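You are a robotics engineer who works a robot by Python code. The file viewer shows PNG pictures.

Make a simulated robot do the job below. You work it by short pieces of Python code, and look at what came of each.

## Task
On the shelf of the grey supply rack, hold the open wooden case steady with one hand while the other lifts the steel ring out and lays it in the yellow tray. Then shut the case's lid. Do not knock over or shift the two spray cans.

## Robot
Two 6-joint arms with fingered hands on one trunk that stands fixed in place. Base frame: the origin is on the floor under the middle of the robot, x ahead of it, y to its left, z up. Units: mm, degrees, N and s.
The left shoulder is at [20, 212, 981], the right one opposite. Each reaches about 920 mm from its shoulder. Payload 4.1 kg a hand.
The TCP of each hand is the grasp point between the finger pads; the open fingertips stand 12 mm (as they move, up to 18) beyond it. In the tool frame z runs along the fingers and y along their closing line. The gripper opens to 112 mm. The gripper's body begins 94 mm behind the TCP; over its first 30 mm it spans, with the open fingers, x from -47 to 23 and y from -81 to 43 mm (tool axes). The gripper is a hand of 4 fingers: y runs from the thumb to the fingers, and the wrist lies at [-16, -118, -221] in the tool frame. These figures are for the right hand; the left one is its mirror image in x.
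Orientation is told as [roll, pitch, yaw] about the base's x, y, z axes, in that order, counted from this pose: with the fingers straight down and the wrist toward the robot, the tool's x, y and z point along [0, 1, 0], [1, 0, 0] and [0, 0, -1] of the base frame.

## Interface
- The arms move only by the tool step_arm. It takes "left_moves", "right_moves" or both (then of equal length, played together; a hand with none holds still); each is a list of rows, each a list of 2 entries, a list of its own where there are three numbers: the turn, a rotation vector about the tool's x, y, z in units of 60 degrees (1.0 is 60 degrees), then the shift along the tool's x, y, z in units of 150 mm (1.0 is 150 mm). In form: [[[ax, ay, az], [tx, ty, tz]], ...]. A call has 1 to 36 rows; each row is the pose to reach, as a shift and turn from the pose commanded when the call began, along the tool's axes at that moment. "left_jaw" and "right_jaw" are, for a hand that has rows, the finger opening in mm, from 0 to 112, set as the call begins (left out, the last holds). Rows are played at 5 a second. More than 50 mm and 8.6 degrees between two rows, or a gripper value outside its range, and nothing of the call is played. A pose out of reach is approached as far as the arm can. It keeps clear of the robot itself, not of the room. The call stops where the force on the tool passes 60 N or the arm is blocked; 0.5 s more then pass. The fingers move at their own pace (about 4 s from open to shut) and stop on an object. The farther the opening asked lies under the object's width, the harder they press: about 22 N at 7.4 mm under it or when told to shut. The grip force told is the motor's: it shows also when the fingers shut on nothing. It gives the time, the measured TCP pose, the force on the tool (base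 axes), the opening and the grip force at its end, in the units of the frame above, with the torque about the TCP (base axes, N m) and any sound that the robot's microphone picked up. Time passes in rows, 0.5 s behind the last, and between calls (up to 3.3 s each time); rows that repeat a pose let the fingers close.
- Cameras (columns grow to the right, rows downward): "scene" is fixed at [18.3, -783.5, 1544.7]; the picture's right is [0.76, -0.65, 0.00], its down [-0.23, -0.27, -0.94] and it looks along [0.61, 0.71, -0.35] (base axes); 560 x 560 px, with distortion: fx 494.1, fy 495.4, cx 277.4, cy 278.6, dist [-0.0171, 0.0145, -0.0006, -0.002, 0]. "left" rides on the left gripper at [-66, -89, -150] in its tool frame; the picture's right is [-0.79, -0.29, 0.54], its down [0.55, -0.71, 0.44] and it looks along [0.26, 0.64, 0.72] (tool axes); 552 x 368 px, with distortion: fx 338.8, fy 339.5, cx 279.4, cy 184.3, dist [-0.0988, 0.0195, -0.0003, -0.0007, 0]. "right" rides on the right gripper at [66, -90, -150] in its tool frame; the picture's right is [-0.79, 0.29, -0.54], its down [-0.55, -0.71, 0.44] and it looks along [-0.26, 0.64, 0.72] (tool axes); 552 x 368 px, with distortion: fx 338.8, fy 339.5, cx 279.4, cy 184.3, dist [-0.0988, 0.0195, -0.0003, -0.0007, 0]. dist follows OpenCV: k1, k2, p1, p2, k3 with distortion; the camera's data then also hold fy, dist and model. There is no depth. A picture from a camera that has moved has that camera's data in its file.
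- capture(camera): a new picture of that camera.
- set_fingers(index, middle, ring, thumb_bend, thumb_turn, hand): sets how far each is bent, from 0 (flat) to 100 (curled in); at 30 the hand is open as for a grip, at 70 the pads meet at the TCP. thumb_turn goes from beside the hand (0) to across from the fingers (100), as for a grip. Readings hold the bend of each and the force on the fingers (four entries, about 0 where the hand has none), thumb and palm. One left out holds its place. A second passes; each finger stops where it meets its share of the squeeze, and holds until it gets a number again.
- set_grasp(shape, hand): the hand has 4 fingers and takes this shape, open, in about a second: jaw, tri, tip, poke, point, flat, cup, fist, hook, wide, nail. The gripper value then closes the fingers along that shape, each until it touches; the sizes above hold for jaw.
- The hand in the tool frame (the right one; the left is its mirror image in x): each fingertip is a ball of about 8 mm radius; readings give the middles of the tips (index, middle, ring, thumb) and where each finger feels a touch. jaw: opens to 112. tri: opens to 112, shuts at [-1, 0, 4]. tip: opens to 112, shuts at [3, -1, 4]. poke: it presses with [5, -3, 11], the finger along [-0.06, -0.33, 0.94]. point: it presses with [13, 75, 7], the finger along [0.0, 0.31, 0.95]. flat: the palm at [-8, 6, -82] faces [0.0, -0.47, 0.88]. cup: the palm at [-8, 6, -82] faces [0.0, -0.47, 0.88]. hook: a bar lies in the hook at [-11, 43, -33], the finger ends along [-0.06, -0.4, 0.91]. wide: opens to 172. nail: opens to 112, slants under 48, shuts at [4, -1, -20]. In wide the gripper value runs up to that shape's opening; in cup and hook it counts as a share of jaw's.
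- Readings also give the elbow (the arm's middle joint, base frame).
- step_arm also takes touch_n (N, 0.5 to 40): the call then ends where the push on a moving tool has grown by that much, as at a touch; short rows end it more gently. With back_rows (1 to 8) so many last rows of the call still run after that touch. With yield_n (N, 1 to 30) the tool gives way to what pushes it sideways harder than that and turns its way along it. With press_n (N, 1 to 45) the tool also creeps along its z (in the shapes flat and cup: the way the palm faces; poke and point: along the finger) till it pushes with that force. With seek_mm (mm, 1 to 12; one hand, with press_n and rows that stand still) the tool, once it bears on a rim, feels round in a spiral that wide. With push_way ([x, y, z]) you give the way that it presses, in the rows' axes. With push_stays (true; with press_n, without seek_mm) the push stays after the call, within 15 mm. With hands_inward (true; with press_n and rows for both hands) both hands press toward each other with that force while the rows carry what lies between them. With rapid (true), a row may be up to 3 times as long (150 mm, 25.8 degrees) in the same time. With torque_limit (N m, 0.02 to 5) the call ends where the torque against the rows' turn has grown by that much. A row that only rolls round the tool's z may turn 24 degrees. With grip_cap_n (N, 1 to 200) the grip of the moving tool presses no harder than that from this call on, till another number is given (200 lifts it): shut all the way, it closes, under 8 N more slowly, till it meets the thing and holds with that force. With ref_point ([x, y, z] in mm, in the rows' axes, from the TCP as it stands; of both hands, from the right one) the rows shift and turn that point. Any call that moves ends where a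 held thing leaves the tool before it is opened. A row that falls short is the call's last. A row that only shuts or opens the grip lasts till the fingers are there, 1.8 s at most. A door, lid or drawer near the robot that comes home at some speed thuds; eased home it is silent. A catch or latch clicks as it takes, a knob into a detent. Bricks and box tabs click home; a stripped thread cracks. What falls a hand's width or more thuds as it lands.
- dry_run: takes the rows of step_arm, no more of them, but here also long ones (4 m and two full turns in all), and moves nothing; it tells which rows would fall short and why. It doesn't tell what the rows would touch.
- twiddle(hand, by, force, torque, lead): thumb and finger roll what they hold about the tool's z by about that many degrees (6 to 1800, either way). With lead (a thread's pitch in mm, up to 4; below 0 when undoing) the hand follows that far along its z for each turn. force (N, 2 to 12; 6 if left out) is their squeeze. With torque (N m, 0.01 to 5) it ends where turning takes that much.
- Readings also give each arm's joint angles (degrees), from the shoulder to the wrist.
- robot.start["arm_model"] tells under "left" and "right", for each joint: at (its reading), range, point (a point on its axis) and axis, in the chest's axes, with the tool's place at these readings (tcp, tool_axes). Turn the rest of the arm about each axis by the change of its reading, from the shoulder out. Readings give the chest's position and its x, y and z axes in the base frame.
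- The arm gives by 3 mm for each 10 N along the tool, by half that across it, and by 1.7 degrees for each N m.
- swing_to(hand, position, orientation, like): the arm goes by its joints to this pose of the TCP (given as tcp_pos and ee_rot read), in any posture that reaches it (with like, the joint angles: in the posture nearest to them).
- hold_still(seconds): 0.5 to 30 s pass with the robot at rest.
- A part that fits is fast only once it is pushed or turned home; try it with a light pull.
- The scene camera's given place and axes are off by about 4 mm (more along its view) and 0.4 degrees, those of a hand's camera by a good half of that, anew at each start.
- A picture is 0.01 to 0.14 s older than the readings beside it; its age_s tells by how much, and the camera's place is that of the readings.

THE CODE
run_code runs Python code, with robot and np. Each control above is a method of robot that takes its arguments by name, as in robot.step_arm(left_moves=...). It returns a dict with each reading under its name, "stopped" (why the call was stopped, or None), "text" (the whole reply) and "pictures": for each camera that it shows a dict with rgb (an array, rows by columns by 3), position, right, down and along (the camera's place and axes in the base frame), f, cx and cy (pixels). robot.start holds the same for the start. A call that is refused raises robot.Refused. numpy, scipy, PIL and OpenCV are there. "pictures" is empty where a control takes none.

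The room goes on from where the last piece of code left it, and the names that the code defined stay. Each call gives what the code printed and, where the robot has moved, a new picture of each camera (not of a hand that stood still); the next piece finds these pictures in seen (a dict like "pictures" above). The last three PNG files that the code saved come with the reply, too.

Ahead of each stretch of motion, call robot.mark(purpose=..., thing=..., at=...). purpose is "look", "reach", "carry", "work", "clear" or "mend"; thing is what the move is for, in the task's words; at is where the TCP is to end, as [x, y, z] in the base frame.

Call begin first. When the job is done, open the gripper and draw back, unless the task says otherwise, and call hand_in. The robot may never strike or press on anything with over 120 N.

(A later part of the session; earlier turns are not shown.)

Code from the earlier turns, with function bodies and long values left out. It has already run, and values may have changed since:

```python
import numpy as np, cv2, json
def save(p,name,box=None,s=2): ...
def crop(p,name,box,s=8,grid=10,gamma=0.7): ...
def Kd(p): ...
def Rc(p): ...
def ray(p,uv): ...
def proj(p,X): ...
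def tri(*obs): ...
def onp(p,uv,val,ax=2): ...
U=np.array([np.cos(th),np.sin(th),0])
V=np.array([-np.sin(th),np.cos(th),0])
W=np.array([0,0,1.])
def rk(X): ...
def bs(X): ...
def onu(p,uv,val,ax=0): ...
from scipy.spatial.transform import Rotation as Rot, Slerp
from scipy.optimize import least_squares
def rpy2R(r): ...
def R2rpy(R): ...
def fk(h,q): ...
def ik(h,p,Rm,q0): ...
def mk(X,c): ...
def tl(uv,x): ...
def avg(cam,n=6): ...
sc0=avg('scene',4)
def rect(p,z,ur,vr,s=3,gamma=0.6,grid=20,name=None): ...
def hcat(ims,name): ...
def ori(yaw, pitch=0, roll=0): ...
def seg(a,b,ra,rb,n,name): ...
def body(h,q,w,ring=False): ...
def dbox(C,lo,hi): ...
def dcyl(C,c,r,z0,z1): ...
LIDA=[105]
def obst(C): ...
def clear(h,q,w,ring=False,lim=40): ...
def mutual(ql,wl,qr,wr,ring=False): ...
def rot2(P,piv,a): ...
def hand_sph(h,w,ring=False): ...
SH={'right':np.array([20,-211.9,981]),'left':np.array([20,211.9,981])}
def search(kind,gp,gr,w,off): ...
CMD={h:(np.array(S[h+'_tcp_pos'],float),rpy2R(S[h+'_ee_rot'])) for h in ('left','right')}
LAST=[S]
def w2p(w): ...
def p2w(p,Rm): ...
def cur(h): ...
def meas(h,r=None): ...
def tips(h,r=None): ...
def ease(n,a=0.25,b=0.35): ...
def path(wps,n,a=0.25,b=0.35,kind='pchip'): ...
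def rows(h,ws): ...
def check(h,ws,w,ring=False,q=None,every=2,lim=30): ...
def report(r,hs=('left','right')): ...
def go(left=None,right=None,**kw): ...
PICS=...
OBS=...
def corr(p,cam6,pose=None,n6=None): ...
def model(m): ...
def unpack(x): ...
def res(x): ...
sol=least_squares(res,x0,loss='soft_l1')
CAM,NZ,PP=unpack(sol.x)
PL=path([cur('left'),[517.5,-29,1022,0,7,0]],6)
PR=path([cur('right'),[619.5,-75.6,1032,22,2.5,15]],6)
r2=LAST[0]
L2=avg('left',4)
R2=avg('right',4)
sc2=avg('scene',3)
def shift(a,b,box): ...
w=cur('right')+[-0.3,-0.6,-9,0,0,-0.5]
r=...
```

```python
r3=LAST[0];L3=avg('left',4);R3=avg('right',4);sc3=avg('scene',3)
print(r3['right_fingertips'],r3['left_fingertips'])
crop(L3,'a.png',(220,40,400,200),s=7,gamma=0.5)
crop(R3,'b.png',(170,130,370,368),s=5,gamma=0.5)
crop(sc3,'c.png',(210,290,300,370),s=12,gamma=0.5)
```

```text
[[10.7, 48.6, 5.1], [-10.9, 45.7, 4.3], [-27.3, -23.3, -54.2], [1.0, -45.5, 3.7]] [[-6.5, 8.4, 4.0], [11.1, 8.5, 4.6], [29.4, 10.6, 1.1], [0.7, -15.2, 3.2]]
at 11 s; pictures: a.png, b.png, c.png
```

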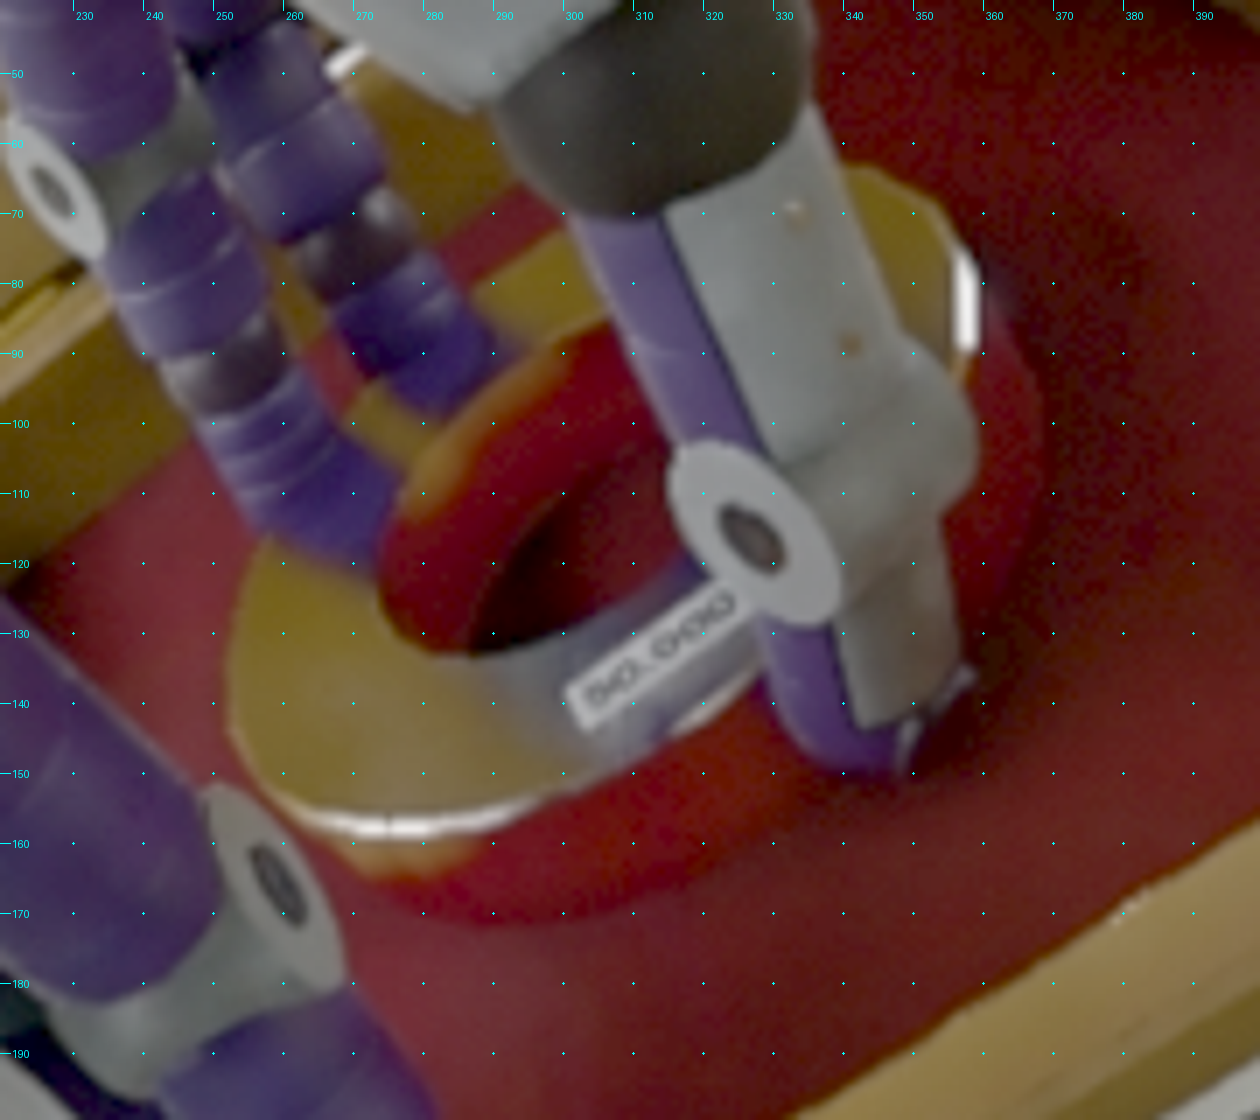

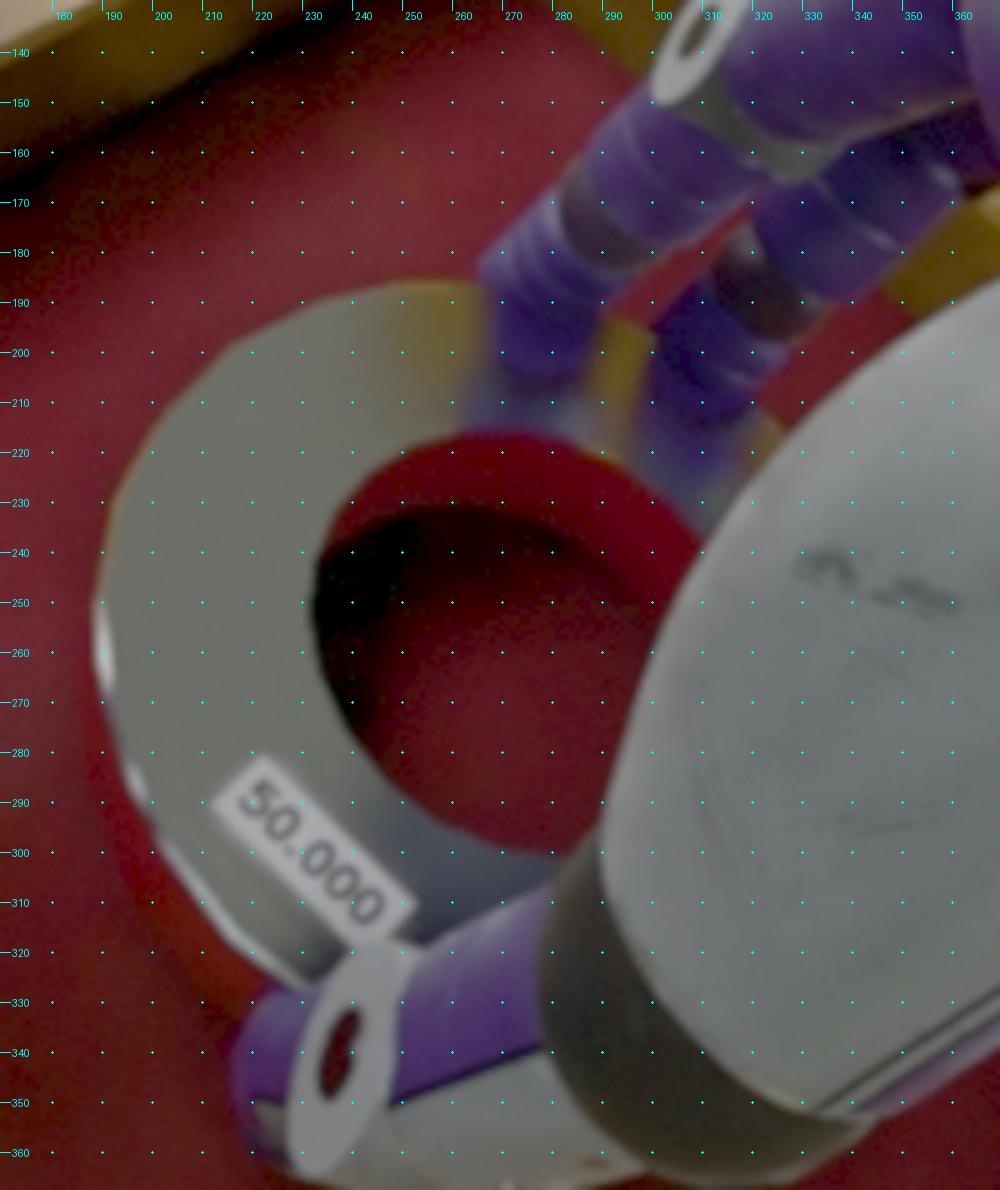

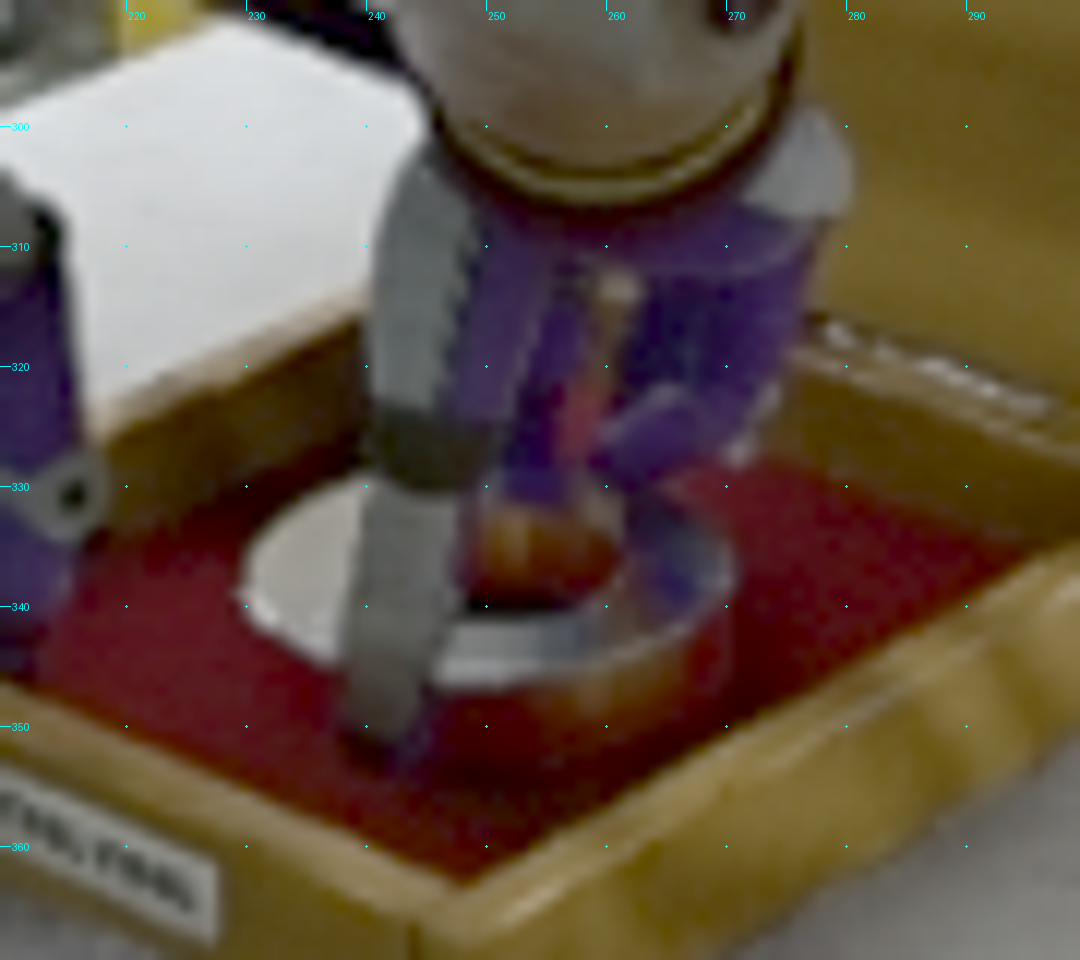

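```python
PICS.update({'L2':(L2,'left',meas('left',r2)),'R2':(R2,'right',meas('right',r2))})
OBS+=[('L2','FRtop',(537.5,87.5),.8),('L2','FRbot',(541.5,133),1),('L2','FRin',(499,90),1.3),
      ('R2','BLtop',(266,89.5),.7),('R2','BLin',(265.5,103.5),1.2),('R2','FLin',(24,304.5),1.3),('R2','BLfelt',(260,126.5),1.5),
      ('L2','ring',tuple(proj(corr(L2,CAM['left']),bs([620.7,-73.6,1025]))[0]),.6),('R2','ring',tuple(proj(corr(R2,CAM['right']),bs([619.5,-75,1025]))[0]),.6)]
TR2=tips('right',r2)
OBS+=[('L2',TR2[0],(244,96.5),1.5),('L2',TR2[1],(264.5,83),1.5)]
HP=[k for k in PICS if PICS[k][2] is not None]
def res2(x): return np.r_[res(x),(x[0]-x[3]/2+x[5]/2-513.8)/1.0]
sol=least_squares(res2,np.r_[sol.x,np.zeros(12)],loss='soft_l1',f_scale=2);np.set_printoptions(precision=2)
print(sol.x[:12],sol.cost);CAM,NZ,PP=unpack(sol.x);print(CAM);np.set_printoptions(precision=1)
s_,L_,R_=PP['s0'],PP['L0'],PP['R0'];Z=sol.x[6]
print('shelf corners', [onu(s_,u,Z,2) for u in [(127.5,333),(486,513),(251,283),(340,443)]])
print('edge L',[onu(L_,np.array(u)/2.5,Z,2) for u in [(716,738),(1000,476),(1378,78)]],'R',[onu(R_,np.array(u)/2.5,Z,2) for u in [(0,366),(400,512),(750,628)]], 'L2',onu(PP['L2'],(480,238.5),Z,2))
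X,e=tri((s_,(377.3,287)),(R_,(305.5,75)));print('can top',rk(X),e)
print('can base', onu(s_,(371,380.5),Z,2), onu(R_,(248,143),Z,2),onu(L_,(441,16),Z,2))
X,e=tri((s_,(421,352)),(R_,(294,116)));print('tray BL',rk(X),e)
x=474
print([onu(s_,u,x,0) for u in [(106,166),(106,180),(539,231),(535,255),(300,196),(300,212)]])
print('  L',[onu(L_,np.array(u)/2.5,x,0) for u in [(520,10),(330,225),(640,5),(445,220)]])
print('  R',[onu(R_,np.array(u)/2.5,x,0) for u in [(870,5),(1250,310),(725,5),(1000,200)]])
print('tray bottom',[onu(s_,u,Z,2) for u in [(395,405),(402,410),(450,426),(495,441.5)]])
print('lid top L',onu(s_,(265.6,222.3),22.5,1),'R',onu(s_,(331,235.7),-173,1),onu(s_,(332.5,236),-173,1),'tab',onu(s_,(297.5,224.3),-75,1),'hinge',onu(s_,(314.5,328.3),-173,1))
hcat([rect(corr(sc0,CAM['scene']),1063,(570,790),(-660,-400)),rect(R_,1063,(570,790),(-660,-400))],'a.png')
```

```text
[ 618.3   -76.12   -0.1   216.85  195.97   11.4  1000.47 1031.8  1008.5   617.34  -75.61 1026.87] 142.90532541873046
{'scene': array([ 2.35,  2.34,  4.16,  0.25, -0.33,  0.31]), 'left': array([ 0.2 ,  1.27, -4.51, -0.05,  0.27, -0.25]), 'right': array([ 0.8 , -0.88,  0.7 , -0.4 ,  0.17,  0.05])}
shelf corners [array([ 478.9,  202.1, 1000.5]), array([ 473.2, -656.5, 1000.5]), array([ 917.2,  200.9, 1000.5]), array([ 468.1, -419.7, 1000.5])]
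edge L [array([ 478. ,  207.3, 1000.5]), array([ 470.6,  -44.4, 1000.5]), array([ 475.5, -401.8, 1000.5])] R [array([ 475.6,  -15.9, 1000.5]), array([ 472.9, -242.7, 1000.5]), array([ 474.2, -508.4, 1000.5])] L2 [ 478.7 -117.4 1000.5]
can top [ 663.6 -364.  1203.8] [array([-0.1,  0.2]), array([ 0.2, -0.2])]
can base [ 667.9 -362.3 1000.5] [ 664.9 -370.4 1000.5] [ 675.  -369.4 1000.5]
tray BL [ 728.8 -434.8 1064.1] [array([-0.1,  0.2]), array([ 0.2, -0.2])]
[array([ 474. ,  196.1, 1400.1]), array([ 474. ,  203.1, 1369.8]), array([ 474. , -657.3, 1399.9]), array([ 474. , -657.6, 1372.6]), array([ 474. , -326.7, 1398.4]), array([ 474. , -326.9, 1374.2])]
  L [array([ 474. ,   -0.3, 1399.7]), array([ 474. ,   87.2, 1398.2]), array([ 474. ,  -30.6, 1373.6]), array([ 474. ,   62.8, 1371.8])]
  R [array([ 474. , -266.5, 1399. ]), array([ 474. , -471.7, 1398.5]), array([ 474. , -231.9, 1374.2]), array([ 474. , -350.7, 1373.1])]
tray bottom [array([ 622.6, -439.5, 1000.5]), array([ 616.6, -456.8, 1000.5]), array([ 627. , -543. , 1000.5]), array([ 634.5, -617. , 1000.5])]
lid top L [ 788.3   22.5 1243. ] R [ 789.1 -173.  1242.4] [ 795.2 -173.  1240.4] tab [ 792.1  -75.  1252.6] hinge [ 733.  -173.  1033.4]
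at 11 s; pictures: a.png
```

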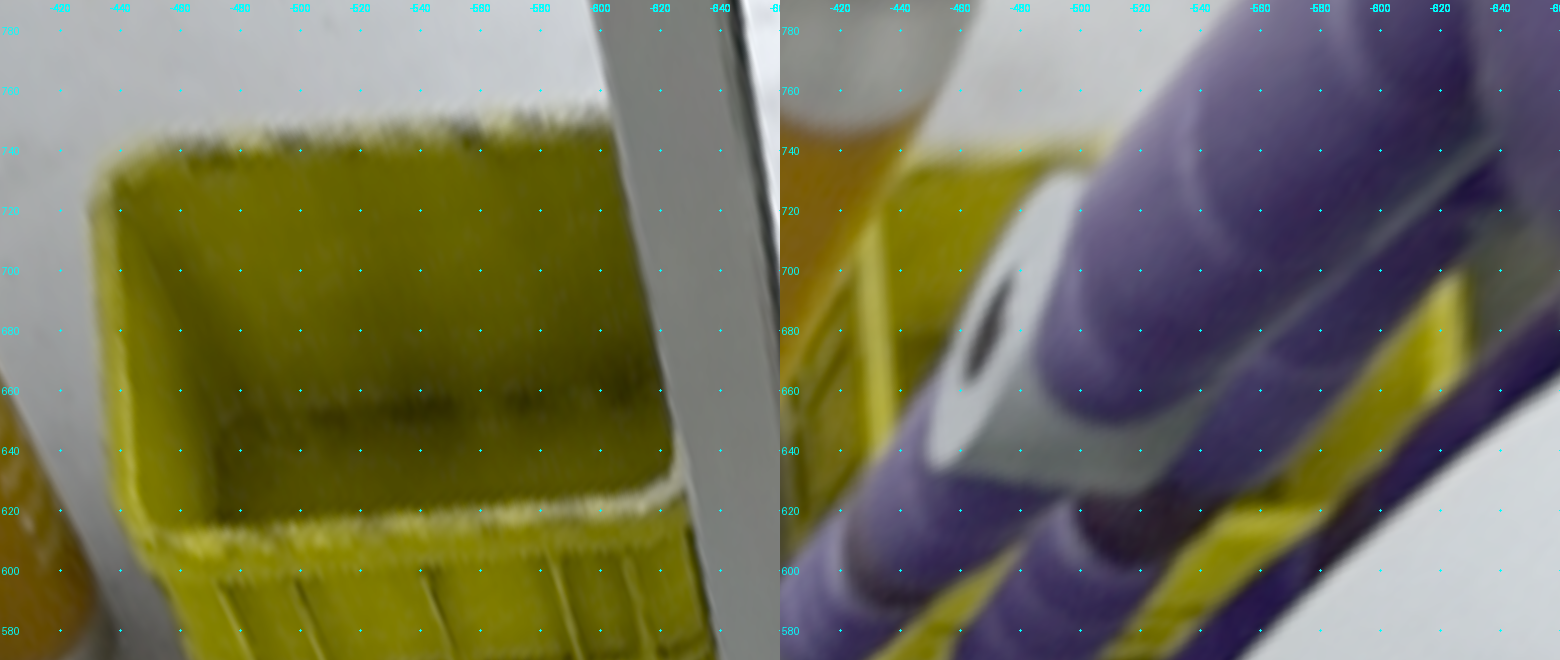

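```python
e=res(sol.x)[:2*len(OBS)].reshape(-1,2);print([(o[0],o[1],x) for o,x in zip(OBS,e) if np.abs(x).max()>2.5])
OBS=[o for o,x in zip(OBS,e) if np.abs(x).max()<6]
sol=least_squares(res2,sol.x,loss='soft_l1',f_scale=2);print(sol.x[:12],sol.cost);CAM,NZ,PP=unpack(sol.x)
HINGE=np.array([730.,1033.]);TRAY=[680,-530,4.5];CAN=[665,-365];CAN2=[842,-8]
def obst(C):
    o={'shelf':dbox(C,[474,-657,973],[920,202,1000.5]),'upper':dbox(C,[472,-657,1372],[920,202,1400]),
       'postL':dbox(C,[470,198,0],[512,238,1700]),'postR':dbox(C,[470,-695,0],[512,-655,1700]),'cab':dbox(C,[440,-1500,0],[1000,-705,1900]),
       'can':np.minimum(dcyl(C,CAN,34,1000,1180),dcyl(C,CAN,10,1000,1205)),'can2':dcyl(C,CAN2,34,1000,1205)}
    o['case']=np.maximum(dbox(C,[510,-174,1000],[727,22,1031.5]),-dbox(C,[521,-163,1008.5],[716,11,1500]))
    a=np.radians(LIDA[0]); d=np.array([-np.cos(a),np.sin(a)]); n=np.array([np.sin(a),np.cos(a)]); X=C[:,[0,2]]-HINGE
    Y=np.stack([X@d,C[:,1],X@n],1)
    o['lid']=np.minimum(dbox(Y,[0,-174,0],[219,22,8]),dbox(Y,[218,-96,0],[230,-56,8]))
    Y=(C-[TRAY[0],TRAY[1],0])@Rot.from_euler('z',TRAY[2],degrees=True).as_matrix()
    o['tray']=np.min([dbox(Y,[-68,-100,1000],[-61,100,1064]),dbox(Y,[61,-100,1000],[68,100,1064]),dbox(Y,[-68,-100,1000],[68,-92,1064]),dbox(Y,[-68,92,1000],[68,100,1064])],0)
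    return o
pg,Rg=meas('right',r3)
RCEN=Rg.T@(bs([618,-75.3,1017.7])-pg); RN=Rg.T@W
ang=np.linspace(0,6.283,24,endpoint=False); RPT=RCEN+(np.outer(np.cos(ang),U)+np.outer(np.sin(ang),V))@Rg*37
_hs=hand_sph
def hand_sph(h,w,ring=False):
    C,r,n=_hs(h,w,False)
    if ring: C=np.vstack([C,RPT]);r=np.r_[r,[10]*24];n=n+['ring']*24
    return C,r,n
print(RCEN,RN,cur('right'))
c=cur('right')
LIFT=path([c,c+[0,0,42,0,0,0]],6,a=0.4,b=0.2)
CARRY=path([LIFT[-1],[580,-175,1085,8,2.5,16],[540,-310,1098,-15,2.5,19],[548,-430,1106,-38,3,23],[600,-505,1108,-53,3,27]],24)
INTO=path([CARRY[-1],[655,-526,1106,-57,3,30],[676,-528,1080,-57,3,28],[680,-528,1030,-57,3,21]],14)
Q=check('right',np.vstack([LIFT,CARRY,INTO]),88,True,lim=45)
print([round(np.linalg.norm(fk('right',q)[2][5]-SH['right'])) for q in Q])
print([mutual(np.array(r3['left_joint angles']),10,q,88,True)[0] for q in Q[:16]])
print(robot.dry_run(right_moves=rows('right',np.vstack([LIFT[1::2],CARRY[1::2],INTO])))['text'])
```

```text
[('R2', 'FLin', array([-22.4, -35.2]))]
[ 617.8  -75.9   -0.2  216.2  196.1   11.2 1001.  1032.3 1008.4  617.5  -75.7 1026.9] 27.693262487386285
[-2.9 -0.9  5.5] [ 0.3  0.  -1. ] [ 619.2  -76.2 1023.    22.     2.5   14.5]
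0 [ 619.  -76. 1026.   22.    2.   14.] [-26.  44.  64.   0.  44.  -6.] 0.0 {'shelf': (9, 'ring'), 'case': (1, 'ring'), 'lid': (39, 'fing')}
2 [ 619.  -76. 1042.   22.    2.   14.] [-27.  44.  61.  -0.  47.  -5.] 0.0 {'shelf': (25, 'ring'), 'case': (17, 'ring'), 'lid': (43, 'fing')}
4 [ 619.  -76. 1060.   22.    2.   14.] [-27.  44.  57.  -0.  50.  -4.] 0.0 {'shelf': (43, 'ring'), 'case': (31, 'tip')}
6 [ 618.  -79. 1066.   22.    2.   15.] [-27.  43.  57.  -1.  51.  -4.] 0.0 {'case': (35, 'tip')}
8 [ 608. -102. 1071.   19.    2.   15.] [-26.  39.  62.  -2.  48.  -2.] 0.0 {'upper': (43, 'wrist'), 'case': (24, 'ring')}
10 [ 592. -142. 1080.   13.    2.   15.] [-24.  33.  70.  -5.  45.   3.] 0.0 {'upper': (35, 'wrist'), 'case': (32, 'ring')}
12 [ 575. -189. 1087.    6.    2.   16.] [-21.  27.  77.  -9.  42.   9.] 0.0 {'upper': (30, 'wrist'), 'case': (40, 'ring')}
14 [ 557. -236. 1092.   -2.    2.   17.] [-18.  22.  84. -13.  39.  17.] 0.0 {'upper': (37, 'wrist')}
16 [ 543. -283. 1096.  -10.    2.   18.] [-15.  18.  89. -18.  36.  24.] 0.0 {'can': (34, 'fing')}
18 [ 540. -330. 1100.  -19.    3.   20.] [-11.  16.  90. -22.  35.  32.] 0.0 {'can': (27, 'fing')}
20 [ 543. -379. 1103.  -28.    3.   21.] [ -7.  16.  89. -27.  34.  41.] 0.0 {'can': (33, 'tip'), 'tray': (36, 'tip')}
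22 [ 547. -425. 1106.  -37.    3.   23.] [ -3.  16.  88. -33.  34.  50.] 0.0 {'tray': (32, 'tip')}
24 [ 562. -463. 1107.  -44.    3.   25.] [ -0.  19.  84. -36.  34.  57.] 0.0 {'tray': (30, 'tip')}
26 [ 584. -489. 1108.  -50.    3.   26.] [  1.  23.  77. -38.  36.  61.] 0.0 {'upper': (42, 'wrist'), 'tray': (27, 'tip')}
28 [ 598. -503. 1108.  -53.    3.   27.] [  2.  26.  72. -38.  37.  63.] 0.0 {'upper': (37, 'wrist'), 'tray': (25, 'ring')}
30 [ 603. -507. 1108.  -53.    3.   27.] [  2.  27.  71. -38.  37.  63.] 0.0 {'upper': (36, 'wrist'), 'tray': (24, 'ring')}
32 [ 624. -516. 1108.  -55.    3.   29.] [  2.  31.  64. -37.  38.  63.] 0.0 {'upper': (34, 'wrist'), 'tray': (20, 'ring')}
34 [ 648. -525. 1107.  -57.    3.   30.] [  2.  36.  54. -35.  42.  62.] 0.0 {'upper': (34, 'wrist'), 'tray': (17, 'ring')}
36 [ 668. -527. 1096.  -57.    3.   29.] [  2.  42.  44. -33.  46.  59.] 0.0 {'upper': (44, 'wrist'), 'tray': (12, 'ring')}
38 [ 677. -528. 1071.  -57.    3.   27.] [  2.  45.  44. -35.  45.  59.] 0.0 {'tray': (12, 'ring')}
40 [ 680. -528. 1048.  -57.    3.   24.] [  2.  46.  45. -39.  45.  61.] 0.0 {'shelf': (25, 'ring'), 'can': (40, 'cam'), 'tray': (14, 'ring')}
42 [ 680. -528. 1032.  -57.    3.   21.] [  2.  47.  46. -41.  46.  62.] 0.0 {'shelf': (11, 'ring'), 'can': (26, 'cam'), 'tray': (12, 'thumb')}
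43 [ 680. -528. 1030.  -57.    3.   21.] [  2.  48.  46. -42.  46.  63.] 0.0 {'shelf': (9, 'ring'), 'can': (24, 'cam'), 'tray': (12, 'thumb')}
[599, 602, 606, 609, 614, 616, 614, 610, 603, 594, 585, 576, 568, 559, 551, 544, 540, 539, 540, 542, 545, 549, 553, 560, 569, 580, 589, 597, 601, 603, 605, 611, 619, 628, 637, 645, 650, 653, 652, 652, 652, 652, 652, 652]
[37, 34, 30, 27, 24, 24, 24, 25, 30, 40, 54, 73, 88, 98, 109, 122]
every row is in reach
right fingertips at the last pose, as now bent (base frame): [[799.0, -433.0, 1031.0], [783.0, -446.0, 1025.0], [708.0, -417.0, 1070.0], [729.0, -370.0, 1024.0]]
at 11 s; pictures: scene
```

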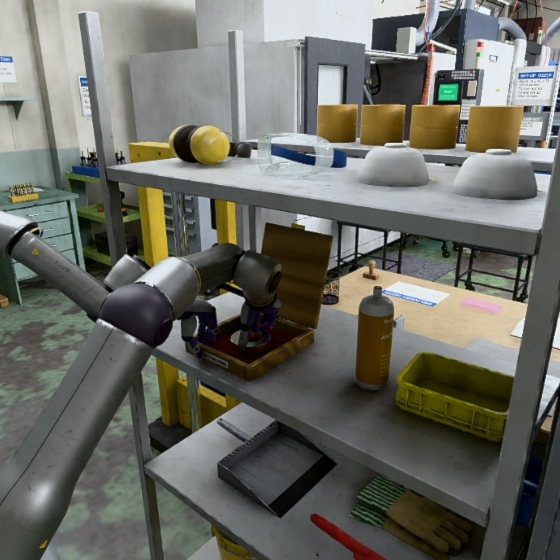

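```python
robot.mark(purpose='carry',thing='steel ring',at=bs([680,-528,1025]).round().tolist())
r=go(right=LIFT); print(r['right_fingertips'])
R4=avg('right',3);L4=avg('left',3)
hcat([crop(R3,'a.png',(170,130,370,368),s=3.5,gamma=0.5),crop(R4,'a.png',(170,130,370,368),s=3.5,gamma=0.5)],'a.png')
crop(L4,'b.png',(120,0,552,300),s=3,gamma=0.6,grid=20)
```

```text
t 13.0 stopped None
left [ 516.4  -28.7 1022.3   -0.     7.6    0.1] F [ 0.1  1.1 -0.2] T [0.01, 0.01, -0.06] w 7.3 g 15.4 ff [7.4, 3.8, 3.1, 0.1, 13.6, 0.0] bend [70.0, 69.0, 69.0, 65.0, 100.0]
  tips [[525.3, -35.2, 1019.4], [525.5, -17.6, 1018.9], [527.1, 0.7, 1022.7], [501.8, -28.0, 1017.1]] q [-35.5, 21.4, 0.0, 120.1, -80.9, 44.4, 102.1]
right [ 619.4  -73.5 1065.    22.1    2.6   14.5] F [-0.5 -0.2 -2.5] T [0.02, 0.01, 0.02] w 77.4 g 21.7 ff [9.2, 9.5, 0.0, 0.1, 17.0, 0.0] bend [41.0, 43.0, 100.0, 43.0, 99.0]
  tips [[658.9, -46.3, 1064.2], [665.6, -65.0, 1060.2], [610.2, -122.8, 1118.7], [576.7, -90.3, 1059.4]] q [-27.5, 43.9, 0.0, 55.5, -0.6, 51.5, -4.0]
left_touch [[-6.9, 3.0, 2.3], [11.2, 3.1, 2.7], [28.5, 3.7, 0.5], [-0.2, -8.6, 4.1]]
right_touch [[7.2, 43.5, 2.7], [-8.9, 40.7, 3.9], None, [-2.1, -39.5, 2.8]]
[[9.3, 46.7, 5.4], [-10.9, 45.7, 4.3], [-27.1, -24.6, -63.7], [-0.3, -46.1, 3.5]]
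at 13 s; pictures: scene, right, a.png, b.png
```

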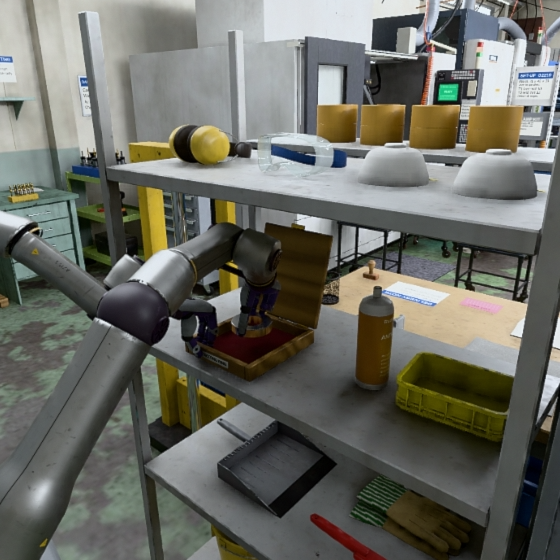

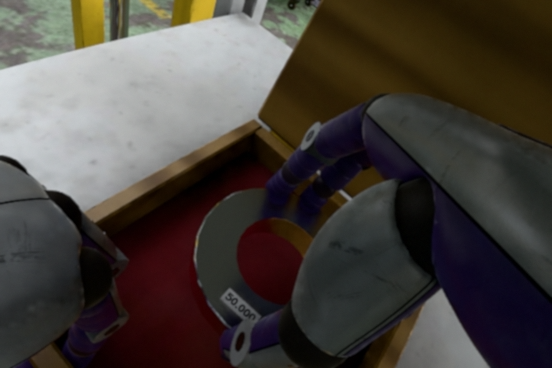

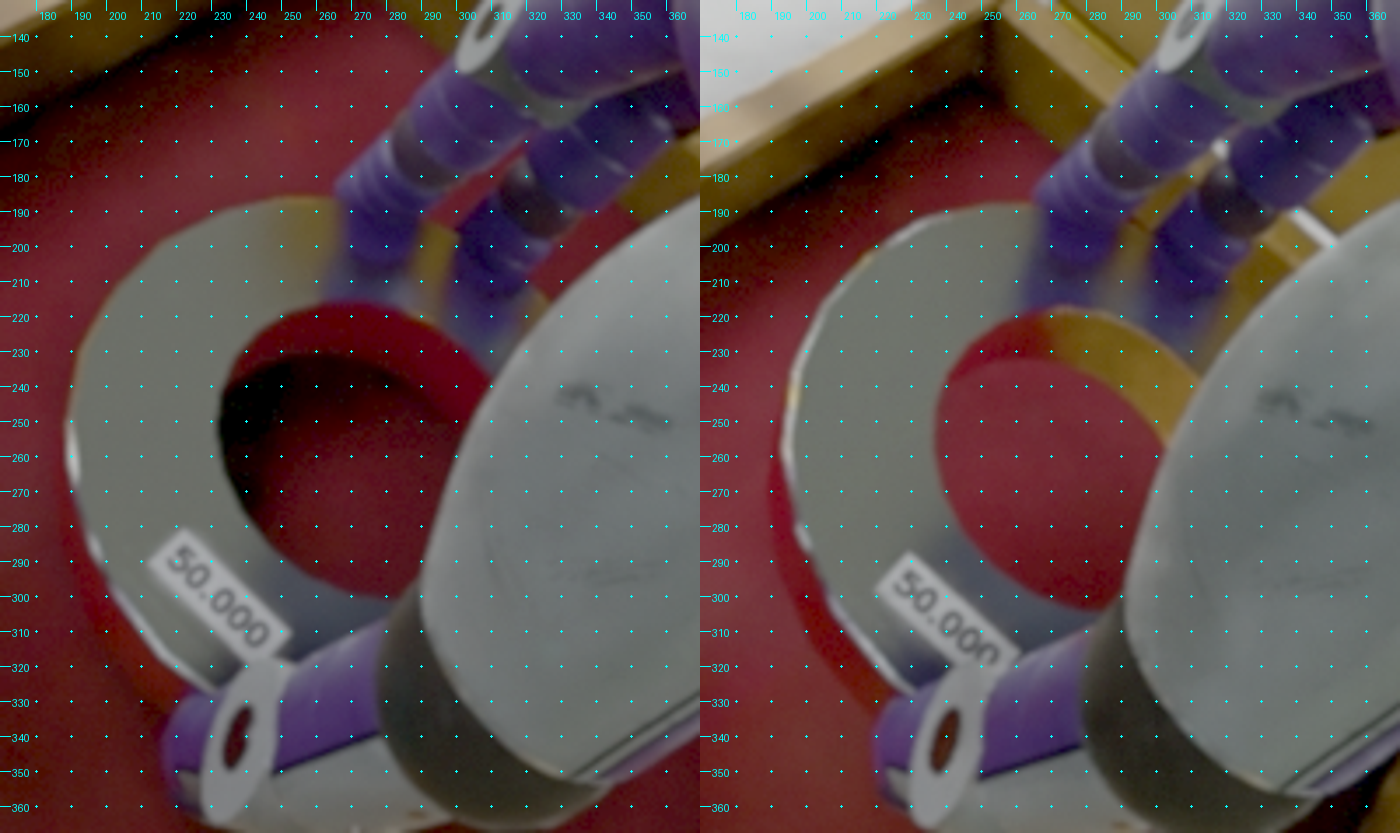

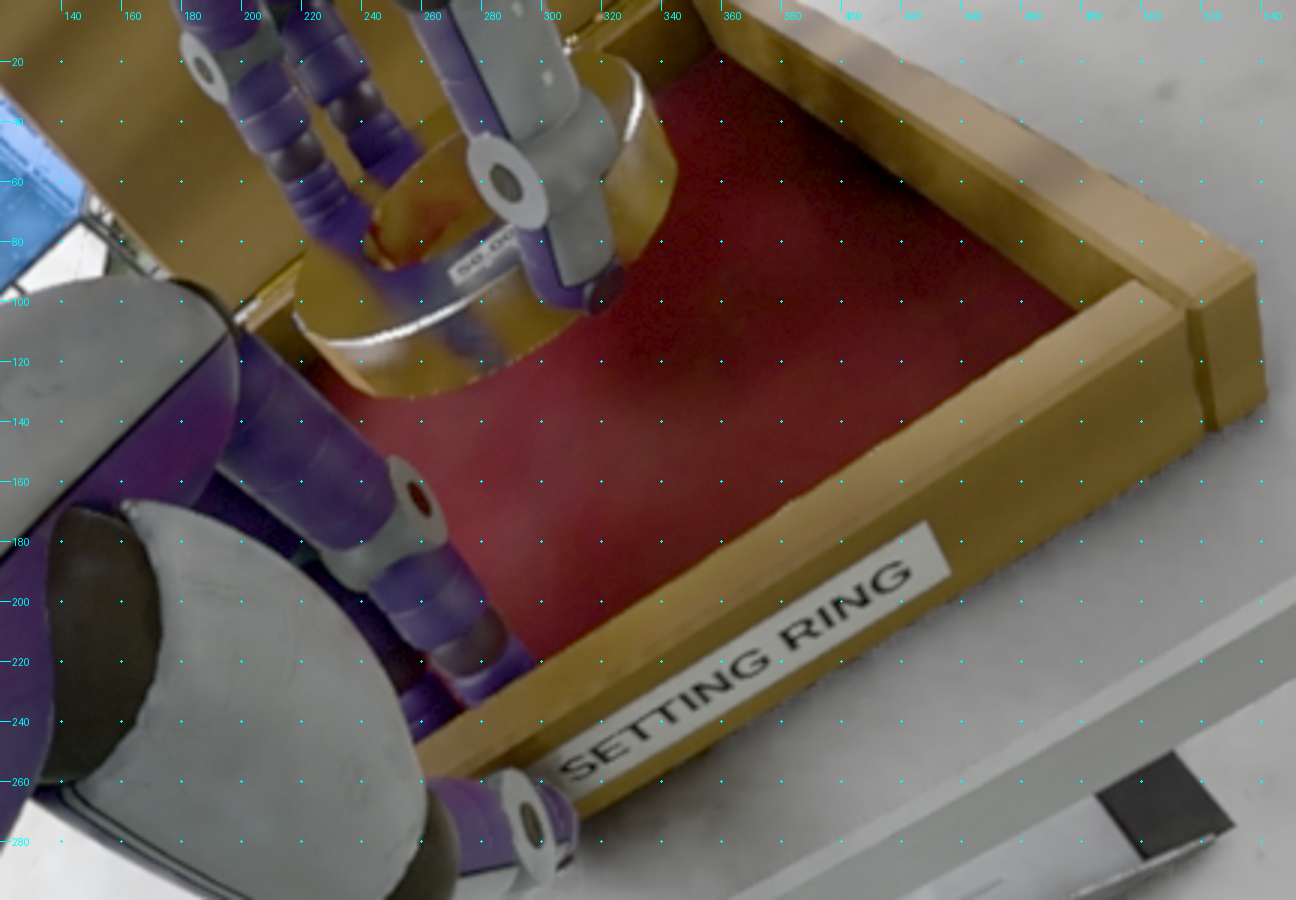

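```python
r4=LAST[0]
def toolcam(p,h,r):
    q=corr(p,CAM[h]);pp,Rm=meas(h,r)
    q.update(position=Rm.T@(q['position']-pp),right=Rm.T@q['right'],down=Rm.T@q['down'],along=Rm.T@q['along']);return q
def ringfit(p,r,x0=None,fix=None):
    q=toolcam(p,'right',r); a=p['rgb'].astype(float)
    g=cv2.GaussianBlur((a[...,1]+3)/(a[...,0]+6),(0,0),0.7).astype(np.float32)
    x=np.array(x0 if x0 is not None else [-2,0,-4,0.25,0.04,45,24.])
    def circ(x,rad,an):
        n=np.array([x[3],x[4],-1.]);n/=np.linalg.norm(n);e1=np.array([1.,0,0]);e1-=n*(n@e1);e1/=np.linalg.norm(e1);e2=np.cross(e1,n)
        return x[:3]+np.outer(rad*np.cos(an),e1)+np.outer(rad*np.sin(an),e2),n
    E=[]
    for k,(a0,a1) in ((5,(-45,55)),(6,(-60,45))):
        for an in np.radians(np.linspace(a0,a1,25)):
            rr=x[k]+np.linspace(-7,7,57);uv=proj(q,circ(x,rr,an*np.ones(57))[0]).astype(np.float32)
            pr=cv2.remap(g,uv[None,:,0],uv[None,:,1],cv2.INTER_LINEAR)[0];d=np.gradient(pr)*(1 if k==6 else -1)
            E.append((k,uv[d.argmax()]))
    RY=[ray(q,uv) for k,uv in E]
    def f(y):
        n=circ(y,1,np.zeros(1))[1];e=[]
        for (k,uv),(o,v) in zip(E,RY):
            X=o+v*((y[:3]-o)@n)/(v@n);e.append(np.linalg.norm(X-y[:3])-y[k])
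        return np.r_[e,[(y[i]-val)*wt for i,val,wt in fix]]
    s=least_squares(f,x,loss='soft_l1',f_scale=.3);return s.x,np.median(np.abs(s.fun))
np.set_printoptions(precision=3)
x3,e=ringfit(R3,r3,fix=[(3,RN[0]/-RN[2],300),(4,RN[1]/-RN[2],300),(5,45.2,30)]);print(x3,e)
FX=[(5,x3[5],30),(6,x3[6],30),(4,x3[4],100)]
x4,e=ringfit(R4,r4,x3,fix=FX);print(x4,e)
np.set_printoptions(precision=1)
print(r4['text'])
```

```text
[-0.79   0.599 -2.779  0.261  0.043 45.2   23.677] 0.1397795520879015
[-2.65  -2.83  -4.418  0.213  0.043 45.199 23.678] 0.14327128797127386
time: 13.0
left_tcp_pos: [514.0, 57.8, 1022.3]
left_ee_rot: [0.1, -7.6, 9.6]
left_force: [-0.1, 1.1, -0.2]
left_wrist_torque: [0.01, 0.01, -0.06]
left_gripper_width: 7.3
left_gripper_force: 15.4
left_shape: jaw
left_bend: [70.0, 69.0, 69.0, 65.0, 100.0]
left_finger forces: [7.4, 3.8, 3.1, 0.1, 13.6, 0.0]
left_fingertips: [[-6.5, 8.4, 4.0], [11.1, 8.5, 4.6], [29.4, 10.6, 1.1], [0.7, -15.2, 3.2]]
left_touch: [[-6.9, 3.0, 2.3], [11.2, 3.1, 2.7], [28.5, 3.7, 0.5], [-0.2, -8.6, 4.1]]
left_joint angles: [-35.5, 21.4, 0.0, 120.1, -80.9, 44.4, 102.1]
left_elbow: [160.2, 233.7, 1327.5]
right_tcp_pos: [623.0, 30.8, 1065.0]
right_ee_rot: [14.5, -2.6, 31.7]
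right_force: [-0.5, -0.3, -2.5]
right_wrist_torque: [0.02, 0.01, 0.02]
right_gripper_width: 77.4
right_gripper_force: 21.7
right_shape: tri
right_bend: [41.0, 43.0, 100.0, 43.0, 99.0]
right_finger forces: [9.2, 9.5, 0.0, 0.1, 17.0, 0.0]
right_fingertips: [[9.3, 46.7, 5.4], [-10.9, 45.7, 4.3], [-27.1, -24.6, -63.7], [-0.3, -46.1, 3.5]]
right_touch: [[7.2, 43.5, 2.7], [-8.9, 40.7, 3.9], -, [-2.1, -39.5, 2.8]]
right_joint angles: [-27.5, 43.9, 0.0, 55.5, -0.6, 51.5, -4.0]
right_elbow: [271.3, -171.2, 1255.5]
right joints allow a turn about the tool's z of: [50.0, -30.0]
chest position: [-0.9, -0.5, 979.9]
chest axes: [[1.0, 0.0, -0.0001], [0.0, 1.0, 0.0], [0.0001, 0.0, 1.0]]
at 13 s; pictures: none, as the robot has not moved
```

```python
CARRY=path([cur('right'),[578,-175,1083,8,2.5,16],[532,-310,1098,-15,2.5,19],[545,-430,1106,-38,3,23],[612,-512,1108,-54,3,27.5]],21,a=0.2,b=0.25)
r=go(right=CARRY); print(r['right_fingertips'])
r5=r;R5=avg('right',3);sc5=avg('scene',3)
np.set_printoptions(precision=3);print(ringfit(R5,r5,x4,fix=FX));np.set_printoptions(precision=1)
crop(R5,'a.png',(0,0,552,368),s=2.6,gamma=0.6,grid=20)
crop(sc5,'b.png',(250,180,560,460),s=4,gamma=0.6,grid=20)
rect(corr(R5,CAM['right']),1063,(570,790),(-660,-400),s=4,name='c.png')
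```

```text
t 17.6 stopped None
left [ 516.6  -28.9 1022.2   -0.     7.6    0. ] F [-0.6 -0.4 -0.6] T [-0.05, 0.07, -0.11] w 7.8 g 15.2 ff [6.3, 3.6, 4.3, 0.0, 14.2, 0.1] bend [70.0, 70.0, 70.0, 65.0, 100.0]
  tips [[525.5, -35.4, 1019.3], [525.7, -17.8, 1018.8], [525.9, -0.1, 1023.8], [502.0, -28.2, 1017.0]] q [-35.5, 21.4, 0.0, 120.1, -80.9, 44.3, 102.1]
right [ 611.4 -510.4 1107.5  -53.8    3.    27.4] F [-0.2  0.2 -2.4] T [0.0, 0.05, -0.02] w 77.1 g 21.4 ff [8.9, 9.3, 0.0, 0.0, 16.4, 0.0] bend [42.0, 43.0, 100.0, 43.0, 99.0]
  tips [[647.7, -541.7, 1109.4], [632.5, -552.2, 1101.1], [552.5, -520.3, 1150.2], [586.5, -473.0, 1102.2]] q [1.9, 28.6, 0.0, 67.5, -37.6, 38.5, 62.5]
left_touch [[-7.9, 2.9, 3.2], [10.9, 3.1, 3.0], [28.7, 4.3, -0.4], [0.5, -9.2, 3.4]]
right_touch [[7.4, 43.2, 2.3], [-9.2, 41.3, 3.6], None, [-1.6, -39.9, 1.7]]
[[9.3, 46.7, 5.4], [-10.9, 45.7, 4.3], [-27.1, -24.6, -63.7], [0.4, -45.2, 3.5]]
(array([  0.46 ,  -8.779, -20.201,   0.421,   0.043,  45.199,  23.678]), np.float64(0.31930041597963665))
at 18 s; pictures: scene, right, a.png, b.png, c.png
```

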